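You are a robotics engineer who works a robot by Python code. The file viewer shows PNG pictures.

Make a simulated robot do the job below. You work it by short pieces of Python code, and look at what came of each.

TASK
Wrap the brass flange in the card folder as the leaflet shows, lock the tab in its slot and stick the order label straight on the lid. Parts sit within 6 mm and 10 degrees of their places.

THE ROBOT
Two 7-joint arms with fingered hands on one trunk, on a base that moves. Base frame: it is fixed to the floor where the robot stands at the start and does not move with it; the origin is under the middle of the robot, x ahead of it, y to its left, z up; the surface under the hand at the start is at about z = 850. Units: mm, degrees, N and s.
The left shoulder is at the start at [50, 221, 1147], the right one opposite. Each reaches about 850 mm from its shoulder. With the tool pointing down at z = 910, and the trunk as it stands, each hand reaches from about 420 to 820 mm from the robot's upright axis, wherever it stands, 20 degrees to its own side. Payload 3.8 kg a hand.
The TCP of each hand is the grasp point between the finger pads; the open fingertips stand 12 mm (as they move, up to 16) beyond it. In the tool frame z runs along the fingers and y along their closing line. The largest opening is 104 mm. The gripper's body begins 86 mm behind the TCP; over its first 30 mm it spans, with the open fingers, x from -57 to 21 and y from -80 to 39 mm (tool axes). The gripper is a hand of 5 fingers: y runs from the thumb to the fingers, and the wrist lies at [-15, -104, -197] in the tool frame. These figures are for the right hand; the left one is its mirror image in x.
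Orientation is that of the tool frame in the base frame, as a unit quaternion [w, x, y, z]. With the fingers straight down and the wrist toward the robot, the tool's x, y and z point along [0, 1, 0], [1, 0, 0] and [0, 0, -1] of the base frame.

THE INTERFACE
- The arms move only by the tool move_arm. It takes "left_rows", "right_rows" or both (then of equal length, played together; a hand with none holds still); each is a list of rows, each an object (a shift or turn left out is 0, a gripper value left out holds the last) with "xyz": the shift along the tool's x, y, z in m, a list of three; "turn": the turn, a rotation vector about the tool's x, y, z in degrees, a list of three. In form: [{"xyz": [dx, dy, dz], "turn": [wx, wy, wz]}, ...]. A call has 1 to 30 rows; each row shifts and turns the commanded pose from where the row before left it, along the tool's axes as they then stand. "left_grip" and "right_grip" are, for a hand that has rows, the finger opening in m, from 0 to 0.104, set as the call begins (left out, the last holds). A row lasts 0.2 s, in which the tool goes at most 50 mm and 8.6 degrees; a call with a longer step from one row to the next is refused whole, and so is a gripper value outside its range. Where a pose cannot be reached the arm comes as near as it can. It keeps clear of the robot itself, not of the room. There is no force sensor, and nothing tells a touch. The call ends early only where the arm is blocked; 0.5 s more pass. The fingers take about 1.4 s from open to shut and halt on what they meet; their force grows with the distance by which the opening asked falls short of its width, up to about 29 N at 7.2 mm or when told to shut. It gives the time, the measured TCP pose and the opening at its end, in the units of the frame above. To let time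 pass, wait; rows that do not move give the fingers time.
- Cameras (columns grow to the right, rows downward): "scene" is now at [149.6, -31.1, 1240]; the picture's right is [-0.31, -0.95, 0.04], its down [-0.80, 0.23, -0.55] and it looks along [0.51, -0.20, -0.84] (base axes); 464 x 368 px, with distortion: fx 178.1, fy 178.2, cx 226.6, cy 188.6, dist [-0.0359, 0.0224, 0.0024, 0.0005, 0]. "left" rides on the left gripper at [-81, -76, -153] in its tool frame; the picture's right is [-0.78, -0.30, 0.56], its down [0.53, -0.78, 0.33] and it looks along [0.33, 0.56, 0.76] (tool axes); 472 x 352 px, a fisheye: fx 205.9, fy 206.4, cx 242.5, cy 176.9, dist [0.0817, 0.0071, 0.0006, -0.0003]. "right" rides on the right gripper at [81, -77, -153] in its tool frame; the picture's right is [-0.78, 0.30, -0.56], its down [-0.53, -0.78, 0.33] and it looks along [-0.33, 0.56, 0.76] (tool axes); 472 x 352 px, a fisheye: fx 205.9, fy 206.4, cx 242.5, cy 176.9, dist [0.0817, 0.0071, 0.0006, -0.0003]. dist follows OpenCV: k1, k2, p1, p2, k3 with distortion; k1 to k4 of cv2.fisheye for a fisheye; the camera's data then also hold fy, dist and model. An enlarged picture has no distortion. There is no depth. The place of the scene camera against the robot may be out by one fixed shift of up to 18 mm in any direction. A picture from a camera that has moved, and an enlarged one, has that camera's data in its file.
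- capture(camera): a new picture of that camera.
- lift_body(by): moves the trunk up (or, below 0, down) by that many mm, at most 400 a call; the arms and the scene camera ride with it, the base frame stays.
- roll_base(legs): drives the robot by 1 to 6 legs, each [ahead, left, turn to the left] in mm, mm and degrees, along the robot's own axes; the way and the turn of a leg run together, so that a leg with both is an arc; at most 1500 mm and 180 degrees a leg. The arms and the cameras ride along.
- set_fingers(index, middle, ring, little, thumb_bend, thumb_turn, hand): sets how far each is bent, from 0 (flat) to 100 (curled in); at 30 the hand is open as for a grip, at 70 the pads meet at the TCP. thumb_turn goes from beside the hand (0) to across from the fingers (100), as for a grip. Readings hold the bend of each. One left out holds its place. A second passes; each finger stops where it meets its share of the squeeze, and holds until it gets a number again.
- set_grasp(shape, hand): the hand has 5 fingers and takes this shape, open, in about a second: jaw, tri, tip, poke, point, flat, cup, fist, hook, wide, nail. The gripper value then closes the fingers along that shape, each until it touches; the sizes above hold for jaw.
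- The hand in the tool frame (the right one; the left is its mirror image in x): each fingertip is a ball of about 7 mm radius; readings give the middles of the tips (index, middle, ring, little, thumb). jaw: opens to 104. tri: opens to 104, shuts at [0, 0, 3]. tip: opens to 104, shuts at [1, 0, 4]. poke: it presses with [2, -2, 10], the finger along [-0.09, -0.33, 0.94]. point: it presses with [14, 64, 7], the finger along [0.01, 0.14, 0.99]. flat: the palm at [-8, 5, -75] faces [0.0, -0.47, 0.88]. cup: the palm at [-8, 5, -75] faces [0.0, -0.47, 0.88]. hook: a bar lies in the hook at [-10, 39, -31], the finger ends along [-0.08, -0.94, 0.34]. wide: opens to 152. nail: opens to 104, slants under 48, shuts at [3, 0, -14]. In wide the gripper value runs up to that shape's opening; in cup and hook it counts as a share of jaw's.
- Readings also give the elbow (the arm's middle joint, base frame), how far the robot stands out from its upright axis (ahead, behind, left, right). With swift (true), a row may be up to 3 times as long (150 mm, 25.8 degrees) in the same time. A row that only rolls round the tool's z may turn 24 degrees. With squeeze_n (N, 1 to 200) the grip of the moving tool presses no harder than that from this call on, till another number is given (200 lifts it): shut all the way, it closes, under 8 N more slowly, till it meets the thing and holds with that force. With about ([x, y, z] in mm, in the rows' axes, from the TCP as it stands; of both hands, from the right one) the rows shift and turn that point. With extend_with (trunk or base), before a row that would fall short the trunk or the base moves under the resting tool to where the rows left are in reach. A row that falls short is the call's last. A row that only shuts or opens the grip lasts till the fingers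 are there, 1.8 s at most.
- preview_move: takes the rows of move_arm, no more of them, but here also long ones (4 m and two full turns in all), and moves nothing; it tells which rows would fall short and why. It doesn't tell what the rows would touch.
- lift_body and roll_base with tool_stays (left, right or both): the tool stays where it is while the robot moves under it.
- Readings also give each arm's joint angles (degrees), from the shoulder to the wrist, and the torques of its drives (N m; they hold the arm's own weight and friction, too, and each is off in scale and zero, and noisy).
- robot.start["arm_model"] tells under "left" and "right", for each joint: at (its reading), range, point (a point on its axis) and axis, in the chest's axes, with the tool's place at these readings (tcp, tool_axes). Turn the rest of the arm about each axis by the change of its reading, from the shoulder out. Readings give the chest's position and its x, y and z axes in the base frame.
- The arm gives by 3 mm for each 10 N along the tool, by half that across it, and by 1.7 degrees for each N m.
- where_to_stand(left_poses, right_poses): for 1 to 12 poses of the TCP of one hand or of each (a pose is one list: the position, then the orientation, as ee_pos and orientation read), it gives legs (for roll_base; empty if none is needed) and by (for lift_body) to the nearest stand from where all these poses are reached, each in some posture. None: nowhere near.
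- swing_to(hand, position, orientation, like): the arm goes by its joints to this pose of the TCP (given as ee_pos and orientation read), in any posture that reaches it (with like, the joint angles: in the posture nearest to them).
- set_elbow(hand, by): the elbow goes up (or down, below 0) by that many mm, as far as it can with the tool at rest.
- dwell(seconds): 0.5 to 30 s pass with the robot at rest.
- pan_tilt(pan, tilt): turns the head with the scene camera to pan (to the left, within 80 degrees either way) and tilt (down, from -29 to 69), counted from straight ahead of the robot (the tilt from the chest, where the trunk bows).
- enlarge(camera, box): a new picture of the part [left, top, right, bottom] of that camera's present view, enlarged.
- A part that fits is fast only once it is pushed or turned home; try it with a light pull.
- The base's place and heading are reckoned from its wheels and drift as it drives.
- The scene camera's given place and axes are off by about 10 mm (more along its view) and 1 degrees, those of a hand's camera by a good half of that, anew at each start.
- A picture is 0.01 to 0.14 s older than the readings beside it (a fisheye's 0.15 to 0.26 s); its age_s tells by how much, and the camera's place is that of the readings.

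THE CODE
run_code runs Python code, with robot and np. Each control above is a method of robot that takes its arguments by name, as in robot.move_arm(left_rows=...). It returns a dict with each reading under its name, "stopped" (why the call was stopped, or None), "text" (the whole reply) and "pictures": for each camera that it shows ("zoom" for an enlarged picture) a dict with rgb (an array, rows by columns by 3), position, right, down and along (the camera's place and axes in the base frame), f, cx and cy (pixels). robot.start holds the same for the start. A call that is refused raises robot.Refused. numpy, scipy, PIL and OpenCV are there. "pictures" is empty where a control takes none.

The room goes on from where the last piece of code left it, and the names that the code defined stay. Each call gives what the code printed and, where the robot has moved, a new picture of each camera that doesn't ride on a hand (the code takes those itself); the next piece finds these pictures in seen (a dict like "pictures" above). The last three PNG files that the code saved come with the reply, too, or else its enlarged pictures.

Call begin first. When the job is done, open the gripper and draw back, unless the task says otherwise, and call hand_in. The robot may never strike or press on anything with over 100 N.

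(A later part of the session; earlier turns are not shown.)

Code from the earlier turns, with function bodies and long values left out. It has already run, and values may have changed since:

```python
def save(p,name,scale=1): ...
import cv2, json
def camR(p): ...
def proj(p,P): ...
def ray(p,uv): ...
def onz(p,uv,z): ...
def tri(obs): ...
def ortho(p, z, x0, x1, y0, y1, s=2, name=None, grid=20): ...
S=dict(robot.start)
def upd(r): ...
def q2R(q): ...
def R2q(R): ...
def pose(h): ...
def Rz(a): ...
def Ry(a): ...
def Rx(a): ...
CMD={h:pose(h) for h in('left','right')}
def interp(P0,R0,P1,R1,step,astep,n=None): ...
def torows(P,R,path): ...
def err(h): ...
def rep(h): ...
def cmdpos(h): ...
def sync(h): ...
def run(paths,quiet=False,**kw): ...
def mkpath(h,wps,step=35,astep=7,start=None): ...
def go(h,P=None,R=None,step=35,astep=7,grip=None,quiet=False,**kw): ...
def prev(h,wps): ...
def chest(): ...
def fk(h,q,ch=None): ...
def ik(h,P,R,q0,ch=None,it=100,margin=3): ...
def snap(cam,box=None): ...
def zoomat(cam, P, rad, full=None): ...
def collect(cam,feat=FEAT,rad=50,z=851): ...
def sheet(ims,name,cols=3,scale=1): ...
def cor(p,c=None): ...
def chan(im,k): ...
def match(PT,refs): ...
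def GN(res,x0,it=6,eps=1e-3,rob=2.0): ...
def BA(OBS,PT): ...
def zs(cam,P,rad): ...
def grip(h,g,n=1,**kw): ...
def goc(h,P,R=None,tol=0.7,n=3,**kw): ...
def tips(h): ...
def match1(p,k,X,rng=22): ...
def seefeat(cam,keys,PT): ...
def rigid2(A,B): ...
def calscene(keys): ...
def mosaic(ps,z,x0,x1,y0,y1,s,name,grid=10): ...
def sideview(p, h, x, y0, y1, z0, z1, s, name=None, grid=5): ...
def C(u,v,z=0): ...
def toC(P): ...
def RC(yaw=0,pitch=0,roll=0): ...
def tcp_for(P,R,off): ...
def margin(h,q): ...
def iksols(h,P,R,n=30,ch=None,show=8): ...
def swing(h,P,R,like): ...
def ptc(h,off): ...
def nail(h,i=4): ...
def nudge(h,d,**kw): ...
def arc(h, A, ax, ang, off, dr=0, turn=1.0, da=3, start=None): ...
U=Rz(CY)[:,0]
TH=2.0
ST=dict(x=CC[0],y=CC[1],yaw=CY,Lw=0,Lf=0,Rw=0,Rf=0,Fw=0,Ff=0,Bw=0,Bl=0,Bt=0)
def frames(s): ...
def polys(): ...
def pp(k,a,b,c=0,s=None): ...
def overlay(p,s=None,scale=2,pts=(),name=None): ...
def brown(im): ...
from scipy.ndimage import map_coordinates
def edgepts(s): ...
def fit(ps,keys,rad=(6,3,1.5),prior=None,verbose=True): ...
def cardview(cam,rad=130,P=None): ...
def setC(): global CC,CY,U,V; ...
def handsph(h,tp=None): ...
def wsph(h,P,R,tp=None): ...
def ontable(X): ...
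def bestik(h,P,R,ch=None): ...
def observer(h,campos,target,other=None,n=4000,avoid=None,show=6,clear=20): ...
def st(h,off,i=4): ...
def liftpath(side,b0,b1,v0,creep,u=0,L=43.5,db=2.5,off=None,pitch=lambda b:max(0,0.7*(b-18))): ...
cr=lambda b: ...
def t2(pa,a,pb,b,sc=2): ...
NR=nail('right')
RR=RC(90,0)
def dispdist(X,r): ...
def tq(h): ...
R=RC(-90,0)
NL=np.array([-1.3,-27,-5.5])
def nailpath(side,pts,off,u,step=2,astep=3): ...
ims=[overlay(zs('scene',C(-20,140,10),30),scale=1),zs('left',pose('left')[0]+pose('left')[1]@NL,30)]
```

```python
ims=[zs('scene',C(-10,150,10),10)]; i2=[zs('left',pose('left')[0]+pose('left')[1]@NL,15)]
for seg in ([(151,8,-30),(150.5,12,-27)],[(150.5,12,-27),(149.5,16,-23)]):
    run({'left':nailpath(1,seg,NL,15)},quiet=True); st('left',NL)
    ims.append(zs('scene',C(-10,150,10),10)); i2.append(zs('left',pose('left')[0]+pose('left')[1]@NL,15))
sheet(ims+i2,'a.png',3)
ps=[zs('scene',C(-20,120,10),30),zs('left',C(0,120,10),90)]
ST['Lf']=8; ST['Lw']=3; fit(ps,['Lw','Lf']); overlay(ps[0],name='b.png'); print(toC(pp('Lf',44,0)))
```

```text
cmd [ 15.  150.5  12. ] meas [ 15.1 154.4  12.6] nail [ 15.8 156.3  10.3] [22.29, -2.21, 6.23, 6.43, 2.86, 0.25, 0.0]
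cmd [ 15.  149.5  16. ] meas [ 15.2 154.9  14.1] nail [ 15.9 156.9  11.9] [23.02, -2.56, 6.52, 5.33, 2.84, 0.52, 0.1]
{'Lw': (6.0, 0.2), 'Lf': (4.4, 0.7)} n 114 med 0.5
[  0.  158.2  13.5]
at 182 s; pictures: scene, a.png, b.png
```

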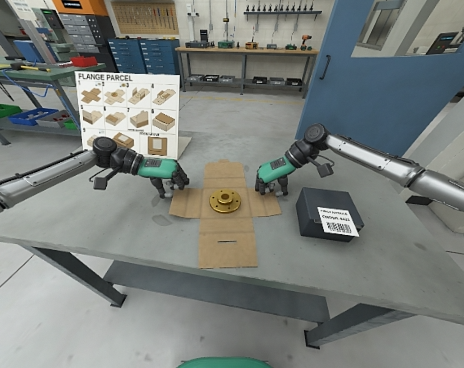

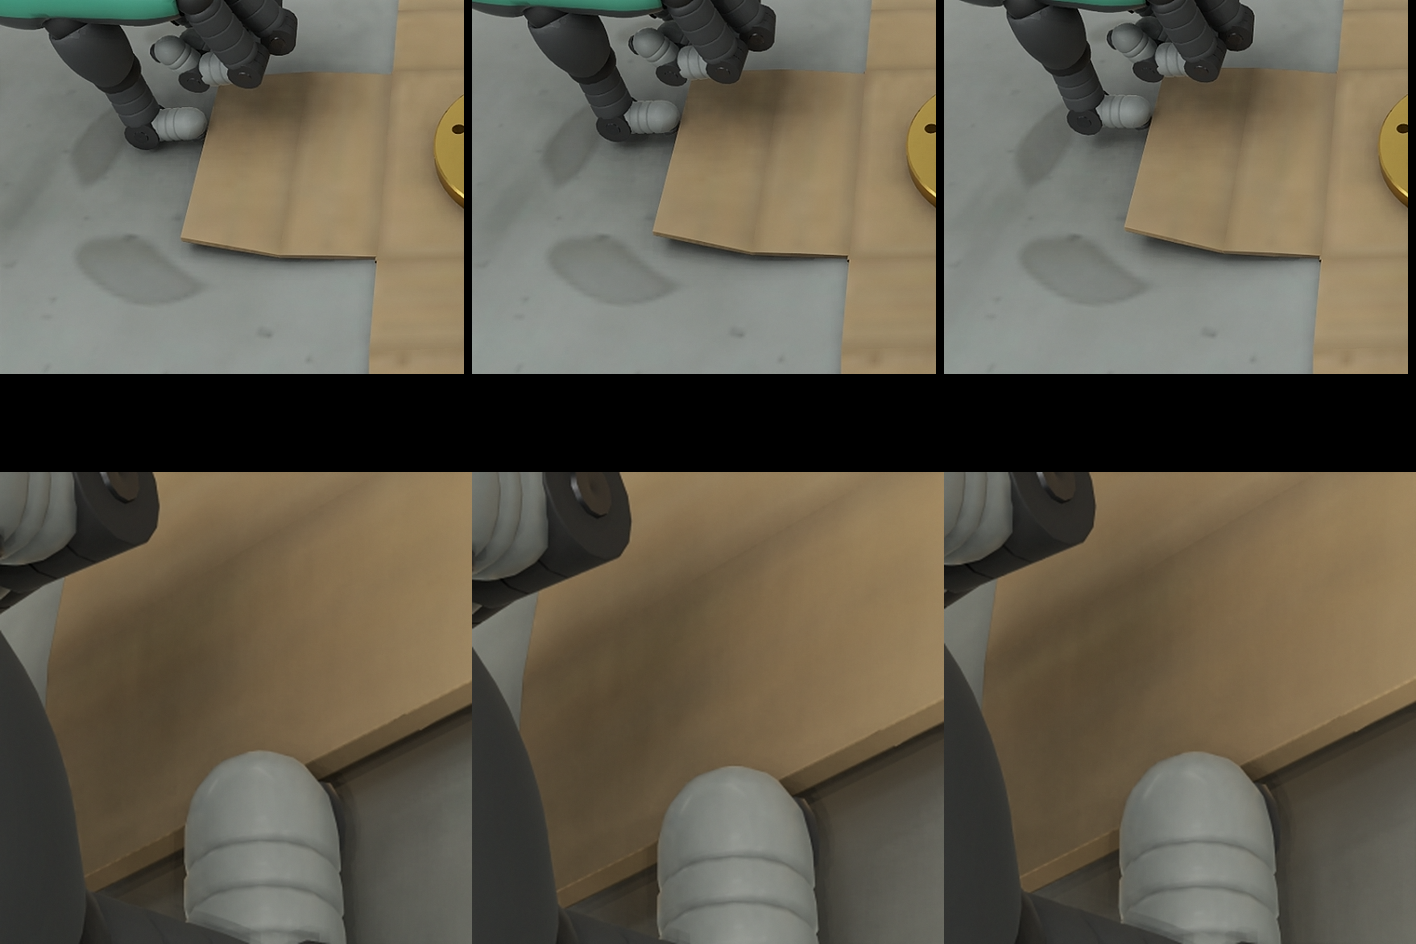

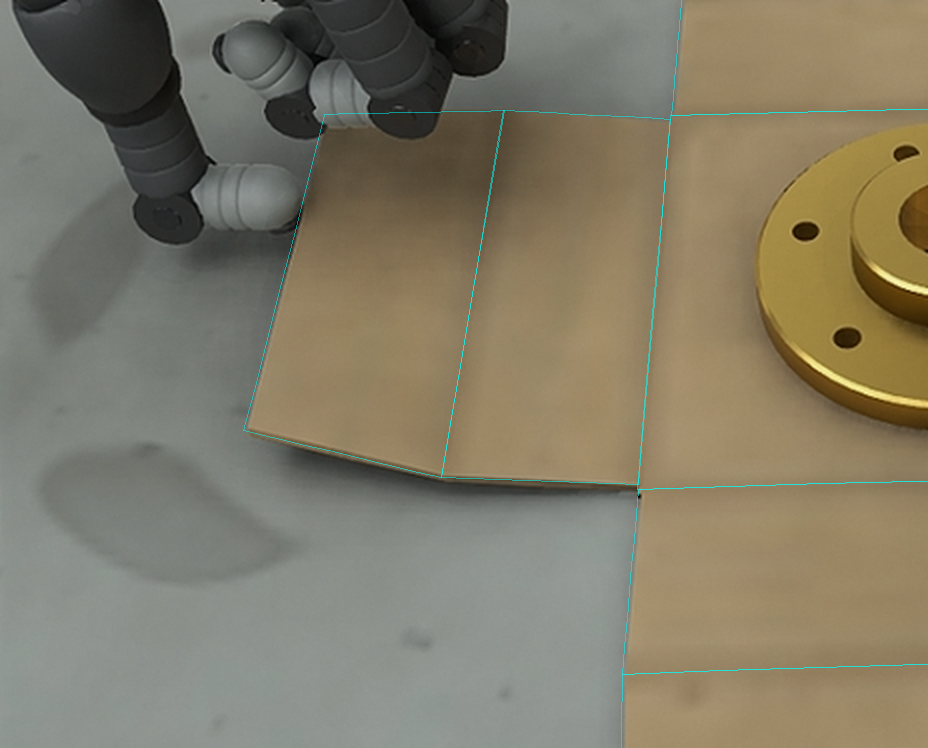

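```python
def solve2(side,tipv,tipz):
    d=np.array([tipv-72,tipz-1]); L=min(np.linalg.norm(d),87.1); b=2*np.degrees(np.arccos(L/87.2)); return np.degrees(np.arctan2(d[1],d[0]))-b/2,b
ims=[];i2=[]; cur=(149.5,16,-23)
for a in (18,26,34):
    chord=87.2*np.cos(np.radians(ST['Lf'])/2); rr=chord-8.5
    nxt=(72+rr*np.cos(np.radians(a)),2.5+rr*np.sin(np.radians(a)),a-33)
    run({'left':nailpath(1,[cur,nxt],NL,15)},quiet=True); st('left',NL); cur=nxt
    ps=[zs('scene',C(-20,120,20),30),zs('left',C(0,120,20),90)]
    ST['Lw']=a-ST['Lf']/2; fit(ps,['Lw','Lf']); print(toC(pp('Lf',44,0)))
    ims.append(overlay(ps[0],scale=1)); i2.append(zs('left',pose('left')[0]+pose('left')[1]@NL,15))
    if tq('left')[4]<1.3: break
sheet(ims+i2,'a.png',len(ims))
```

```text
cmd [ 15.  146.8  26.8] meas [ 15.  150.8  27.6] nail [ 15.7 153.2  25.7] [22.74, -2.42, 6.16, 5.21, 2.59, 0.52, 0.04]
{'Lw': (10.0, 0.3), 'Lf': (16.1, 0.7)} n 96 med 0.72
[ -0.  154.1  27.8]
cmd [ 15.  142.   36.6] meas [ 15.  146.3  38.4] nail [ 15.7 148.8  36.9] [22.64, -3.25, 6.52, 4.5, 2.31, 0.8, 0.1]
{'Lw': (14.6, 0.3), 'Lf': (22.7, 0.5)} n 115 med 0.79
[ -0.  148.8  38.5]
cmd [ 15.  135.8  45.6] meas [ 15.3 138.   47.9] nail [ 16.  140.7  46.7] [22.27, -2.99, 6.09, 2.81, 1.87, 0.75, 0.07]
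{'Lw': (17.1, 0.2), 'Lf': (34.9, 0.3)} n 124 med 0.52
[  0.  140.4  48.4]
at 187 s; pictures: scene, a.png
```

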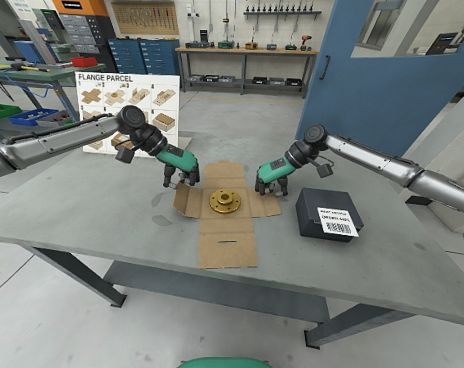

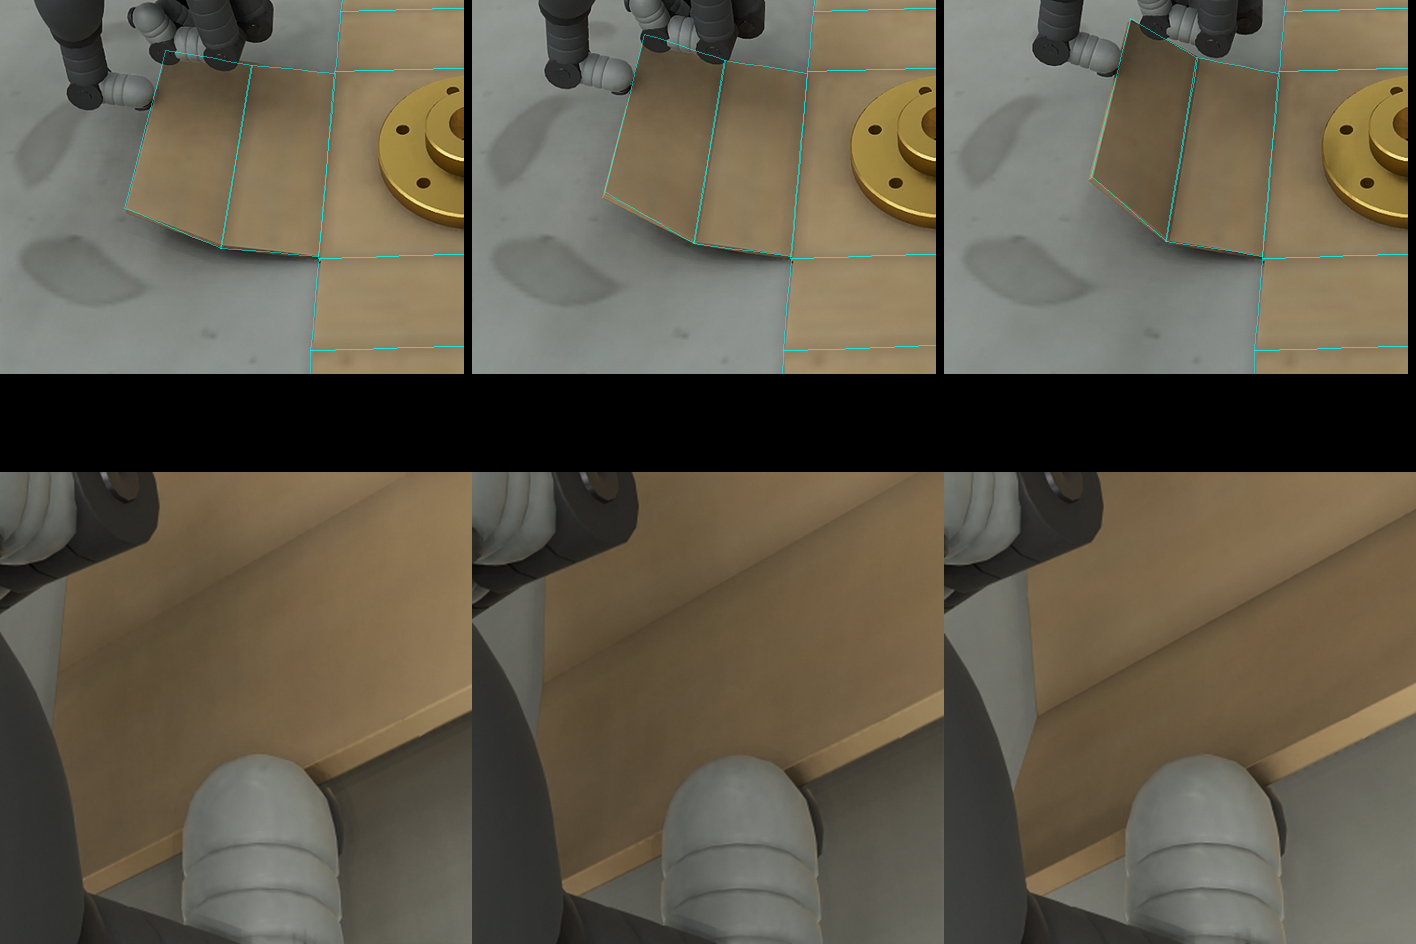

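```python
ims=[];i2=[]
for a in (46,60,76):
    rr=78.5
    a0=np.degrees(np.arctan2(cur[1]-2.5,cur[0]-72))
    seg=[cur]+[(72+rr*np.cos(np.radians(b)),2.5+rr*np.sin(np.radians(b)),b-33) for b in np.linspace(a0,a,5)[1:]]
    run({'left':nailpath(1,seg,NL,15,step=4,astep=4)},quiet=True); st('left',NL); cur=seg[-1]
    ps=[zs('scene',C(-20,100,40),30),zs('left',C(0,100,30),90),zs('right',C(0,100,30),90)]
    ST['Lw']=a-ST['Lf']/2; fit(ps,['Lw','Lf']); print(toC(pp('Lf',44,0)))
    ims.append(overlay(ps[0],scale=1)); i2.append(zs('left',pose('left')[0]+pose('left')[1]@NL,15))
sheet(ims+i2,'a.png',len(ims))
```

```text
cmd [ 15.  126.5  59. ] meas [ 15.1 126.8  59. ] nail [ 15.8 126.8  58.5] [25.25, -0.74, 7.4, 1.03, 0.61, 0.17, 0.05]
{'Lw': (-0.0, 0.2), 'Lf': (29.2, 0.9)} n 115 med 0.47
[ -0.  153.6  22.5]
cmd [ 15.  111.2  70.5] meas [ 14.4 113.1  70.7] nail [ 15.1 113.3  70.3] [26.61, -1.12, 5.64, 0.05, 0.31, 0.1, -0.03]
{'Lw': (54.5, 0.5), 'Lf': (-89.0, 0.8)} n 69 med 0.9
[ -0.  133.4  11.3]
cmd [15.  91.  78.7] meas [15.8 90.7 78.8] nail [16.5 91.  78.3] [27.27, -1.41, 5.85, -0.79, -0.13, -0.11, -0.02]
{'Lw': (116.6, 0.4), 'Lf': (-121.9, 0.2)} n 72 med 0.44
[-0.  96.5 35.6]
at 193 s; pictures: scene, a.png
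```

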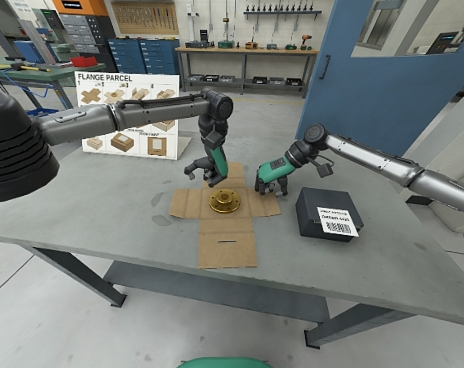

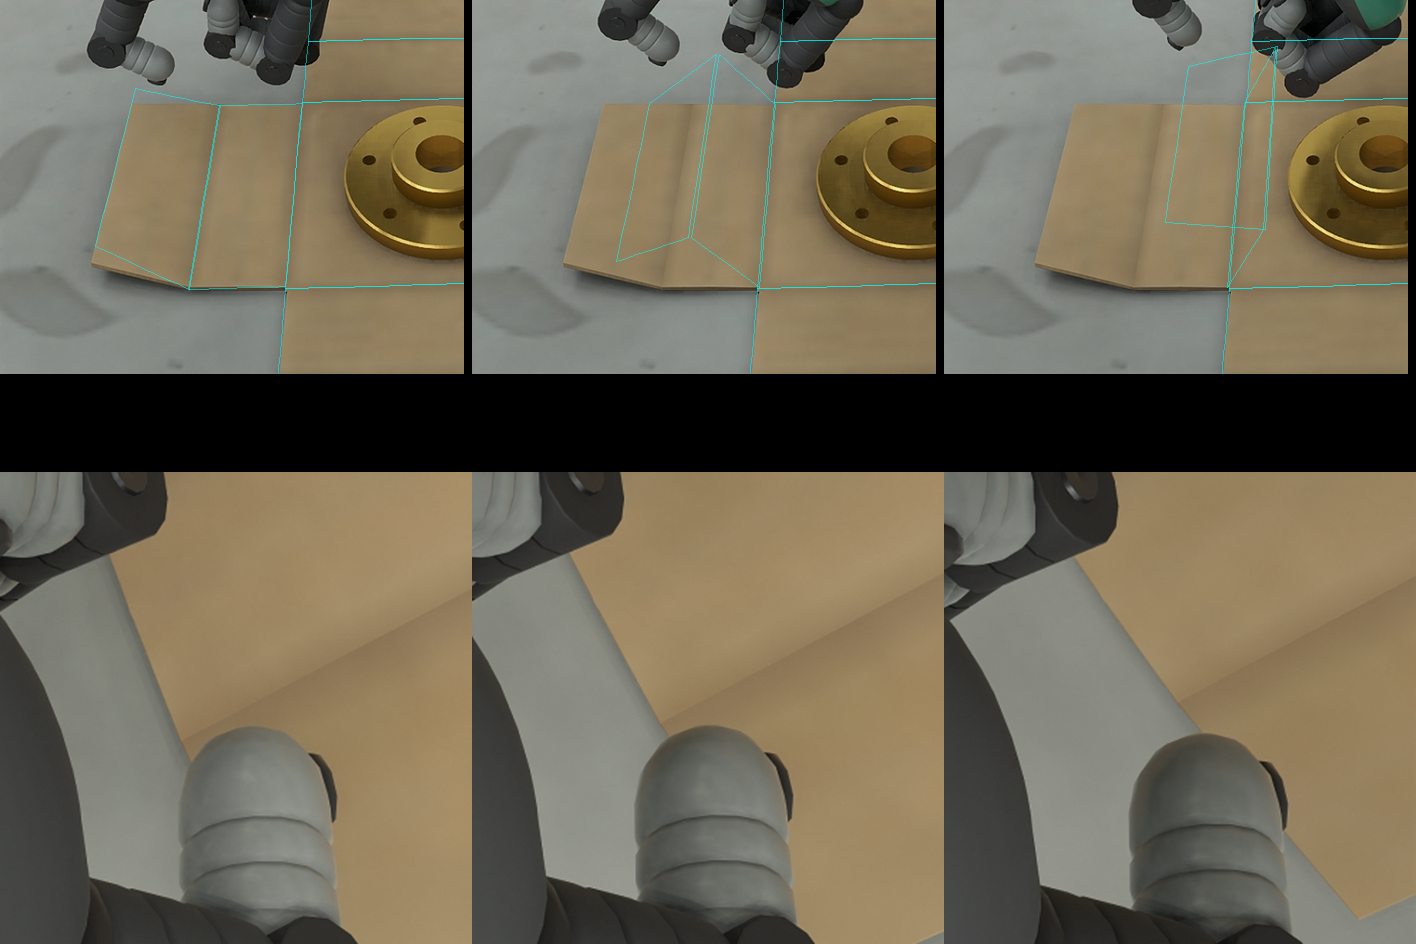

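```python
R=RC(-90,0); go('left',tcp_for(C(15,178,70),R,NL),R,quiet=True)
ST['Lw']=0; ST['Lf']=14
ps=[zs('scene',C(-20,100,20),30),zs('left',C(0,100,10),110),cardview('scene',170)]
fit(ps,['x','y','yaw','Lw','Lf']); print(toC(pp('Lf',44,0))); overlay(ps[0],name='a.png')
```

```text
{'x': (393.5, 0.1), 'y': (-292.0, 0.0), 'yaw': (2.4, 0.0), 'Lw': (3.2, 0.2), 'Lf': (7.9, 0.5)} n 360 med 0.2
[ -0.9 157.9  11.9]
at 196 s; pictures: scene, a.png
```

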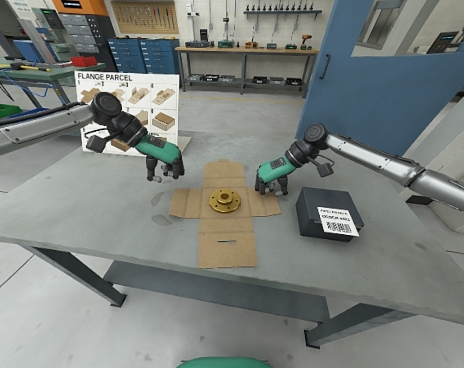

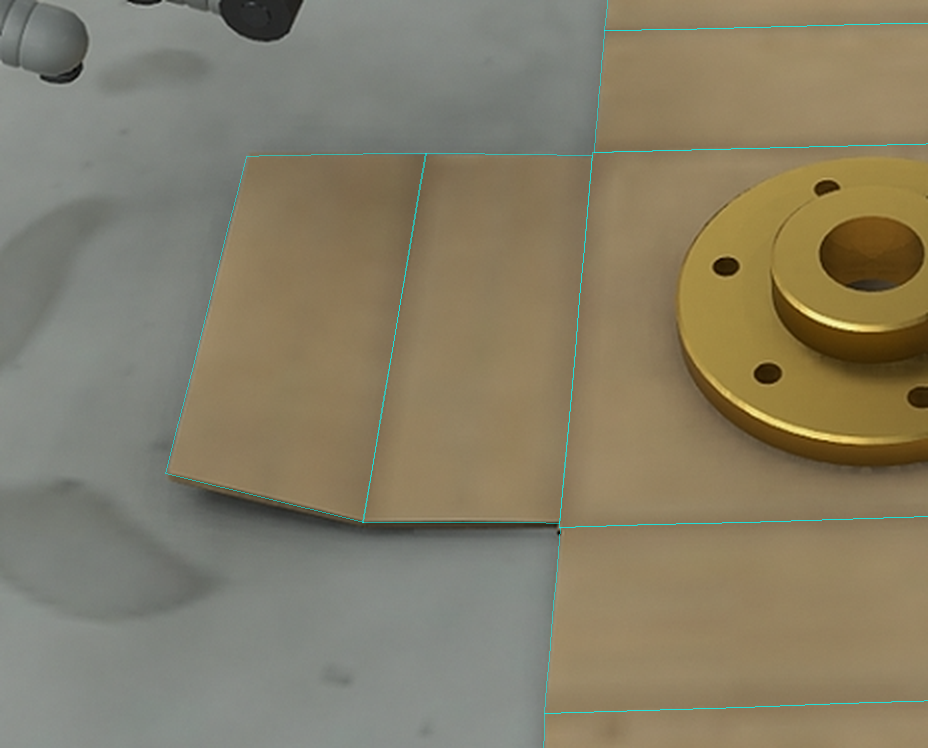

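```python
setC(); BL=np.array([-1.3,-31,-15.0]); BR=np.array([2.1,-30.1,-15.1])
def stb(h,off): print('cmd',np.round(toC(CMD[h][0]+CMD[h][1]@off),1),'meas',ptc(h,off),'ball',toC(tips(h)[4]),S[h+'_joint torques'])
R=RC(-90,5)
go('left',tcp_for(C(15,172,30),R,BL),R,quiet=True)
go('left',tcp_for(C(15,170,8),R,BL),R,step=6,quiet=True); stb('left',BL)
ims=[];i2=[]
for seg in ([(170,8,5),(162,8,5)],[(162,8,5),(159.5,14,-12),(155.5,21,-28)],[(155.5,21,-28),(148,30,-32)]):
    run({'left':nailpath(1,seg,BL,15)},quiet=True); stb('left',BL)
    ims.append(zs('scene',C(-10,140,20),30)); i2.append(zs('left',tips('left')[4],15))
sheet(ims+i2,'a.png',3)
```

```text
cmd [ 15. 170.   8.] meas [ 14.5 169.9   7.7] ball [ 15.2 169.8   7.2] [21.5, -0.86, 5.73, 1.09, 0.2, 0.32, -0.1]
cmd [ 15. 162.   8.] meas [ 14.2 161.3   9.2] ball [ 14.9 161.3   8.7] [23.14, -0.78, 7.02, 1.98, 0.93, 0.52, -0.11]
cmd [ 15.  155.5  21. ] meas [ 15.1 154.5  21.5] ball [ 15.8 154.1  21.1] [23.04, 1.44, 6.81, 3.21, 1.76, -0.02, -0.01]
cmd [ 15. 148.  30.] meas [ 14.7 146.8  28.8] ball [ 15.4 146.5  28.5] [24.24, 0.18, 6.47, 3.1, 1.77, 0.06, 0.0]
at 203 s; pictures: scene, a.png
```

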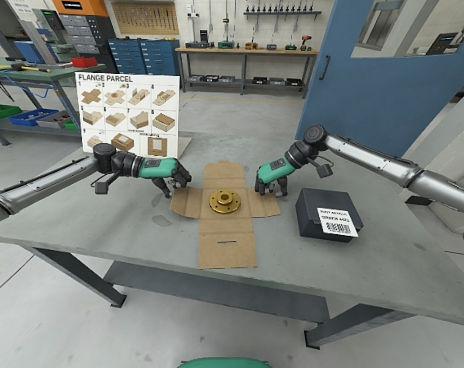

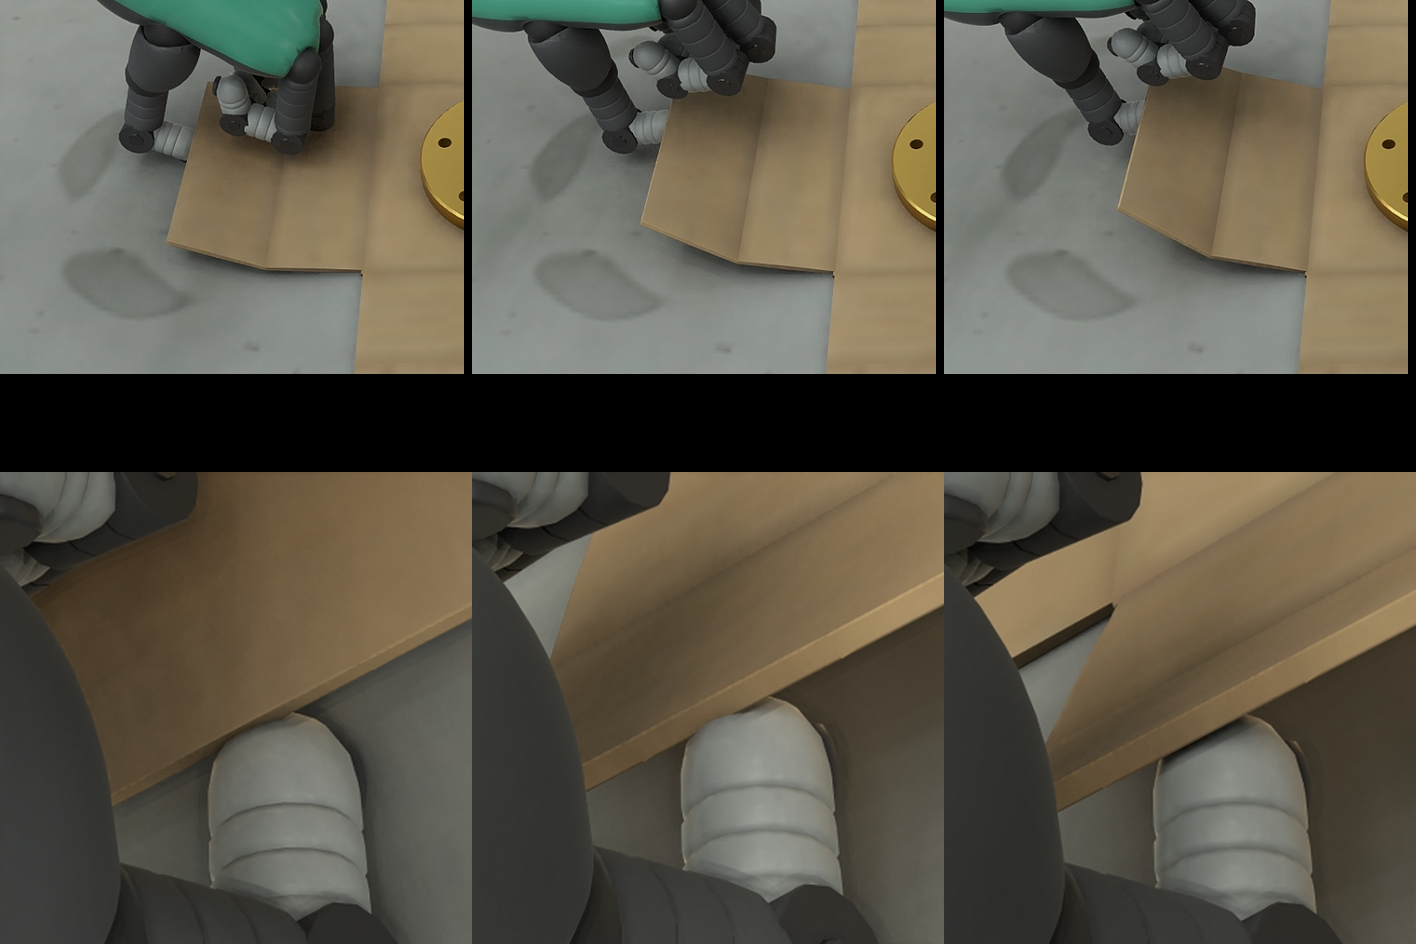

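```python
upd(robot.set_fingers(index=20,middle=20,ring=20,little=20,hand='left')); upd(robot.dwell(seconds=1)); print(S['left_fingertips'],S['left_bend'])
ims=[];i2=[]
for seg,g in (([(148,30,-32),(130,34,-30),(112,38,-28)],(48,10)),([(112,38,-28),(95,42,-25),(82,42,-22)],(85,10))):
    run({'left':nailpath(1,seg,BL,15,step=3)},quiet=True); stb('left',BL)
    ps=[zs('scene',C(-20,90,40),30),zs('left',C(0,90,40),90),zs('right',C(0,90,30),90)]
    ST['Lw'],ST['Lf']=g; fit(ps,['Lw','Lf'],rad=(10,5,2))
    ims.append(overlay(ps[0],scale=1.4)); i2.append(overlay(ps[1],scale=1.4))
sheet(ims+i2,'a.png',2)
```

```text
[[-6.8, 27.6, -9.6], [10.5, 51.0, -3.6], [27.0, 40.0, -8.9], [40.1, 27.8, -23.1], [-0.6, -30.9, -14.5]] [62.0, 38.0, 48.0, 59.0, 39.0, 100.0]
cmd [ 15. 112.  38.] meas [ 14.1 111.4  38.5] ball [ 14.5 110.7  37.1] [23.74, -0.44, 6.65, 4.11, 1.8, 0.31, -0.02]
{'Lw': (46.0, 0.2), 'Lf': (16.5, 0.4)} n 214 med 0.91
cmd [15. 82. 42.] meas [14.1 82.2 42.1] ball [14.5 81.7 40.6] [23.9, -1.63, 6.19, 2.94, 1.44, 0.36, -0.09]
{'Lw': (82.7, 0.2), 'Lf': (15.2, 0.4)} n 235 med 0.82
at 211 s; pictures: scene, a.png
```

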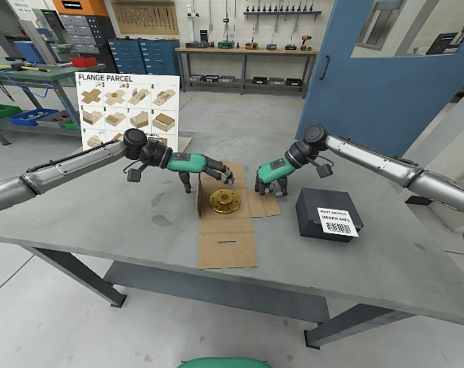

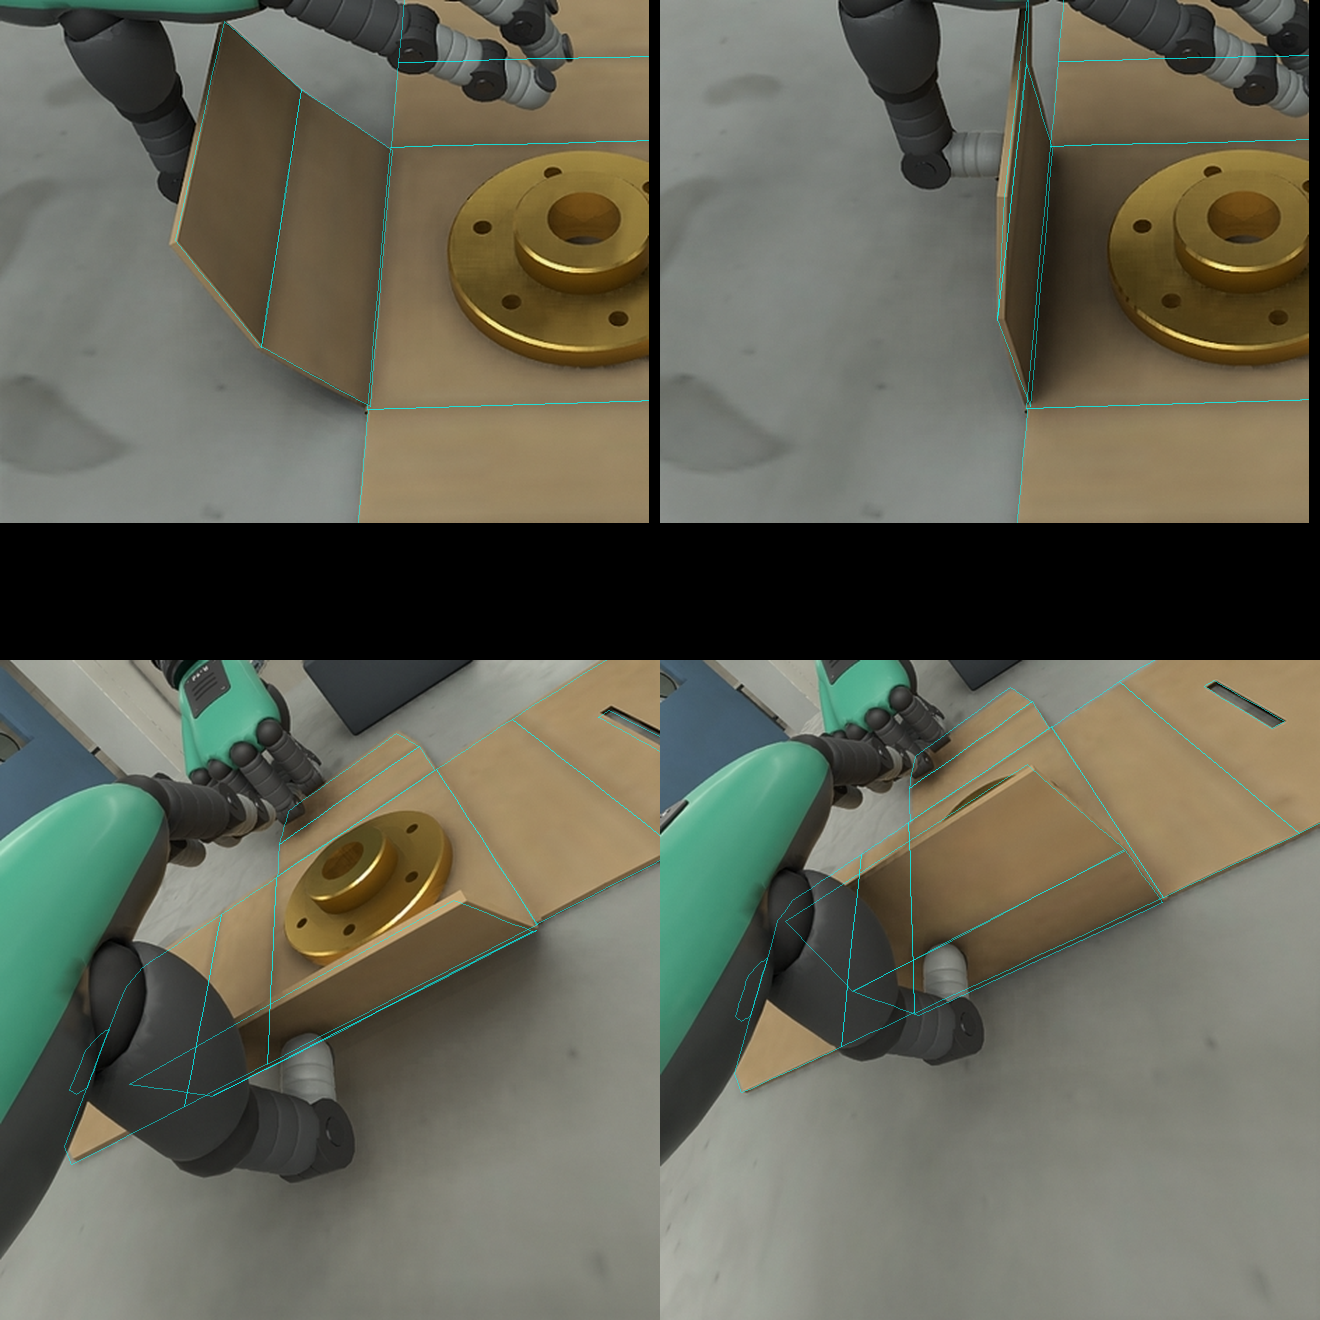

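```python
print(S['left_fingertips'],S['left_bend'])
def meas(keys,guess=None,side=1,rad=(10,5,2),P=None,cams=('scene','left','right')):
    P=C(0,side*70,40) if P is None else P; ps=[]
    for c in cams:
        try: ps.append(zs(c,P,110))
        except Exception as e: pass
    if guess: ST.update(guess)
    fit(ps,keys,rad=rad); return ps
run({'left':nailpath(1,[(82,42,-22),(72,42.5,-20),(62,42,-18)],BL,15,step=3)},quiet=True); stb('left',BL)
ps=meas(['Lw','Lf'],dict(Lw=110,Lf=13)); a=overlay(ps[0],scale=1.4)
run({'left':nailpath(1,[(62,42,-18),(82,42,-22),(105,38,-25),(135,34,-28)],BL,15,step=4)},quiet=True); stb('left',BL)
upd(robot.dwell(seconds=1))
p=zs('scene',C(0,70,40),110); b=overlay(p,scale=1.4)
sheet([a,b],'a.png',2)
```

```text
[[-7.6, 71.5, -4.1], [10.9, 75.9, -0.3], [28.8, 75.0, -5.9], [45.8, 62.9, -23.8], [-0.9, -31.1, -13.5]] [20.0, 20.0, 20.0, 21.0, 39.0, 100.0]
cmd [15. 62. 42.] meas [15.1 62.9 41.9] ball [14.9 63.2 40. ] [24.46, -1.31, 7.08, 2.2, 1.43, 0.41, 0.0]
{'Lw': (101.3, 0.3), 'Lf': (34.0, 0.5)} n 274 med 0.57
cmd [ 15. 135.  34.] meas [ 14.  134.5  33.1] ball [ 14.8 135.1  32.7] [22.76, 0.3, 6.7, 2.7, 1.65, 0.09, -0.09]
at 218 s; pictures: scene, a.png
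```

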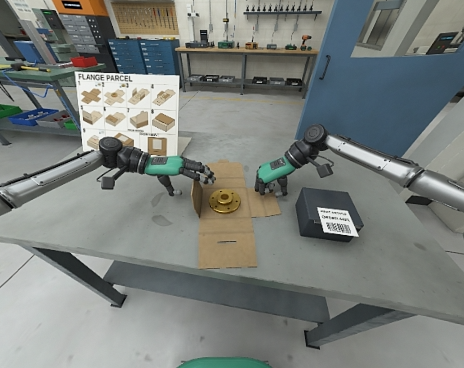

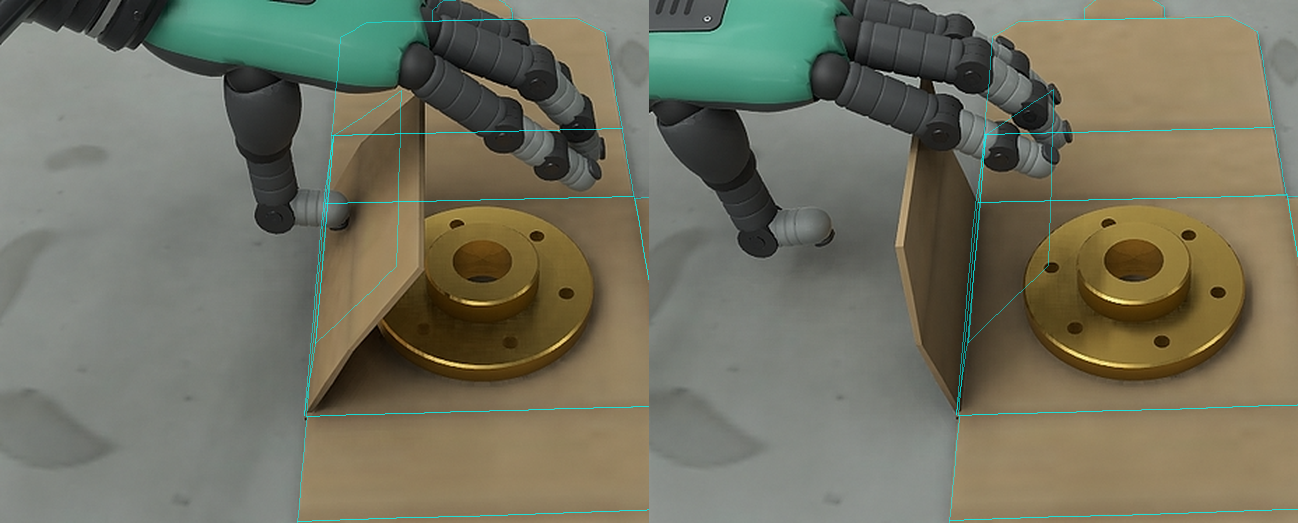

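```python
def gradim(p,sg=1.0):
    im=p['rgb'].astype(np.float32); ch=[np.log(im.mean(2)+10)*40,brown(p['rgb'])*0.7]
    return [(cv2.Sobel(cv2.GaussianBlur(c,(0,0),sg),cv2.CV_32F,1,0)/8,cv2.Sobel(cv2.GaussianBlur(c,(0,0),sg),cv2.CV_32F,0,1)/8) for c in ch]
PL=polys()
def score(ps,G,s,panels):
    F=frames(s); A=[];B=[]
    for k in panels:
        o,e1,e2,n=F[k]; pl=PL[k]
        for i in range(len(pl)-1):
            a=o+e1*pl[i][0]+e2*pl[i][1]; b=o+e1*pl[i+1][0]+e2*pl[i+1][1]; L=np.linalg.norm(b-a); f=np.arange(2,L-1,3)/L
            for c in(-TH/2,TH/2):
                X=a+n*c+(b-a)*f[:,None]; A.append(X); B.append(X+(b-a)/L*.5)
    A=np.concatenate(A);B=np.concatenate(B); tot=0
    for p,g in zip(ps,G):
        u=proj(p,A); t=proj(p,B)-u; t/=np.linalg.norm(t,axis=1)[:,None]+1e-9; u=np.nan_to_num(u,nan=-9); t=np.nan_to_num(t); m=0
        for gx,gy in g:
            x=map_coordinates(gx,[u[:,1],u[:,0]],order=1); y=map_coordinates(gy,[u[:,1],u[:,0]],order=1)
            m=m+np.abs(x*t[:,1]-y*t[:,0])-np.abs(x*t[:,0]+y*t[:,1])
        tot+=np.tanh(np.maximum(m,0)/3).mean()
    return tot
def search(ps,rngs,verbose=True):
    import itertools
    global PL; PL=polys()
    keys=list(rngs); G=[gradim(p,1.6) for p in ps]; best=None
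    for x in itertools.product(*[np.arange(a,b+.1,2.5) for a,b in rngs.values()]):
        sc=score(ps,G,{**ST,**dict(zip(keys,x))},keys)
        if best is None or sc>best[0]: best=(sc,x)
    G=[gradim(p,0.9) for p in ps]; x0=best[1]; best=None
    for d in itertools.product(*[np.arange(-3,3.1,0.5 if len(keys)<3 else 1)]*len(keys)):
        x=np.array(x0)+d; sc=score(ps,G,{**ST,**dict(zip(keys,x))},keys)
        if best is None or sc>best[0]: best=(sc,x)
    ST.update(zip(keys,[float(v) for v in best[1]]))
    if verbose: print({k:round(ST[k],1) for k in keys},'score',round(best[0]/len(ps),2))
search(ps,dict(Lw=(95,130),Lf=(0,35)))
go('left',tcp_for(C(15,150,90),RC(-90,-28),BL),RC(-90,-28),quiet=True); upd(robot.dwell(seconds=2))
def views(P,rad=110,cams=('scene','left','right')):
    ps=[]
    for c in cams:
        try: ps.append(zs(c,P,rad))
        except Exception as e: pass
    return ps
ps=views(C(0,70,40)); search(ps,dict(Lw=(55,95),Lf=(0,30))); sheet([overlay(p,scale=1.2) for p in ps],'a.png',3)
```

```text
{'Lw': 119.5, 'Lf': 4.0} score 0.37
{'Lw': 78.0, 'Lf': 7.0} score 0.61
at 221 s; pictures: scene, a.png
```

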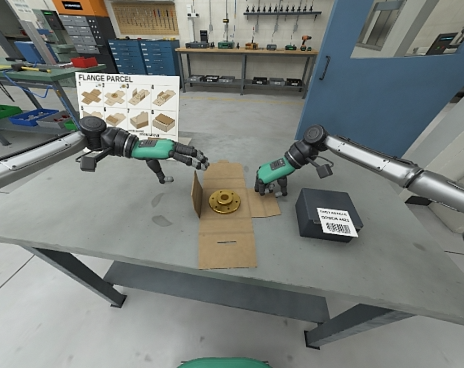

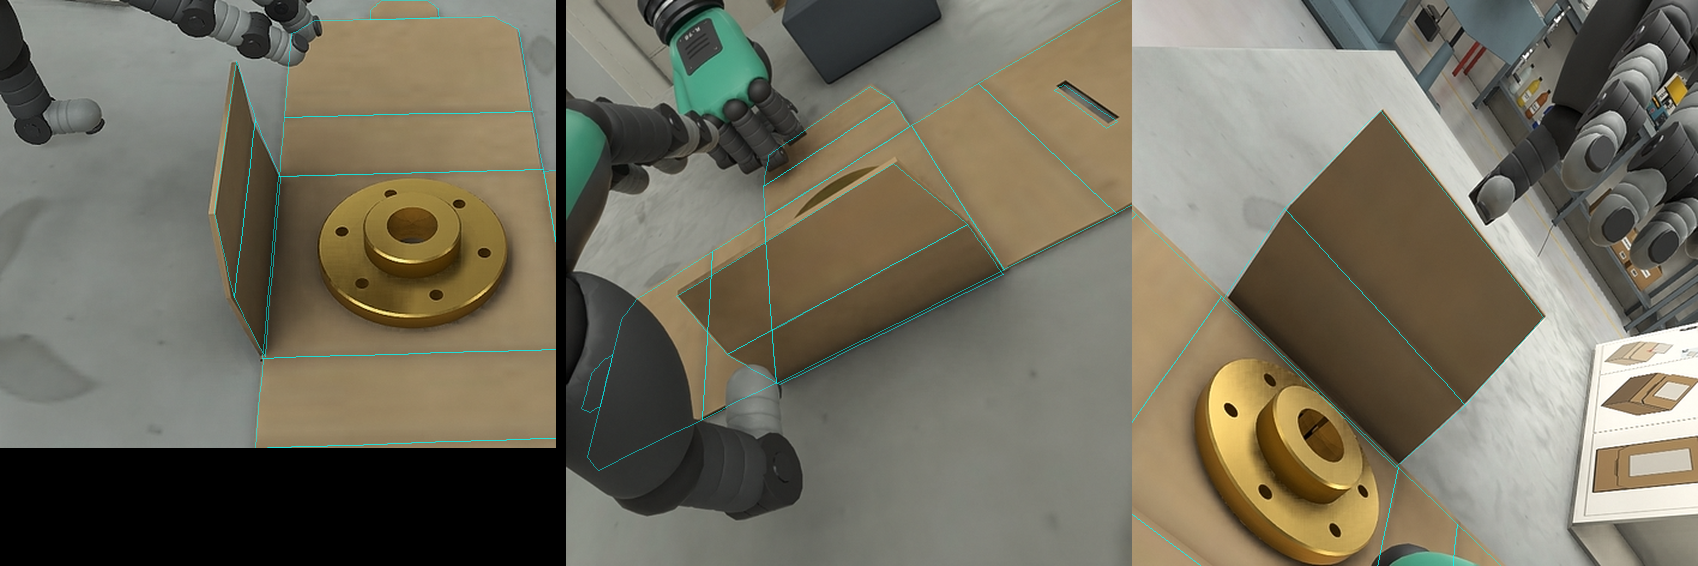

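```python
def inplane(p,uv,u,sc=1):
    d=ray(p,(np.array(uv,float)+.5)/sc-.5)[0]; t=(C(u,0,0)-p['position'])@U/(d@U); return toC(p['position']+d*t)
R=RC(-90,-22)
go('left',tcp_for(C(10,110,45),R,BL),R,quiet=True,step=15)
run({'left':nailpath(1,[(110,45,-22),(85,40,-22),(68,40,-20),(54.5,36,-18)],BL,10,step=3)},quiet=True); stb('left',BL)
ps=views(C(0,50,40)); search(ps,dict(Lw=(120,145),Lf=(0,15))); a=[overlay(p,scale=1.2) for p in ps]
run({'left':nailpath(1,[(54.5,36,-18),(68,40,-20),(85,42,-22),(110,48,-25),(140,90,-28)],BL,10,step=5)},quiet=True)
upd(robot.dwell(seconds=2))
ps=views(C(0,70,40)); search(ps,dict(Lw=(75,105),Lf=(0,15))); sheet(a+[overlay(p,scale=1.2) for p in ps],'a.png',3)
```

```text
cmd [10.  54.5 36. ] meas [ 9.  55.3 34.6] ball [ 9.6 55.4 33.8] [24.08, -1.48, 6.27, 3.78, 1.45, 0.52, 0.07]
{'Lw': 131.0, 'Lf': 10.5} score 0.35
{'Lw': 87.0, 'Lf': 11.0} score 0.67
at 234 s; pictures: scene, a.png
```

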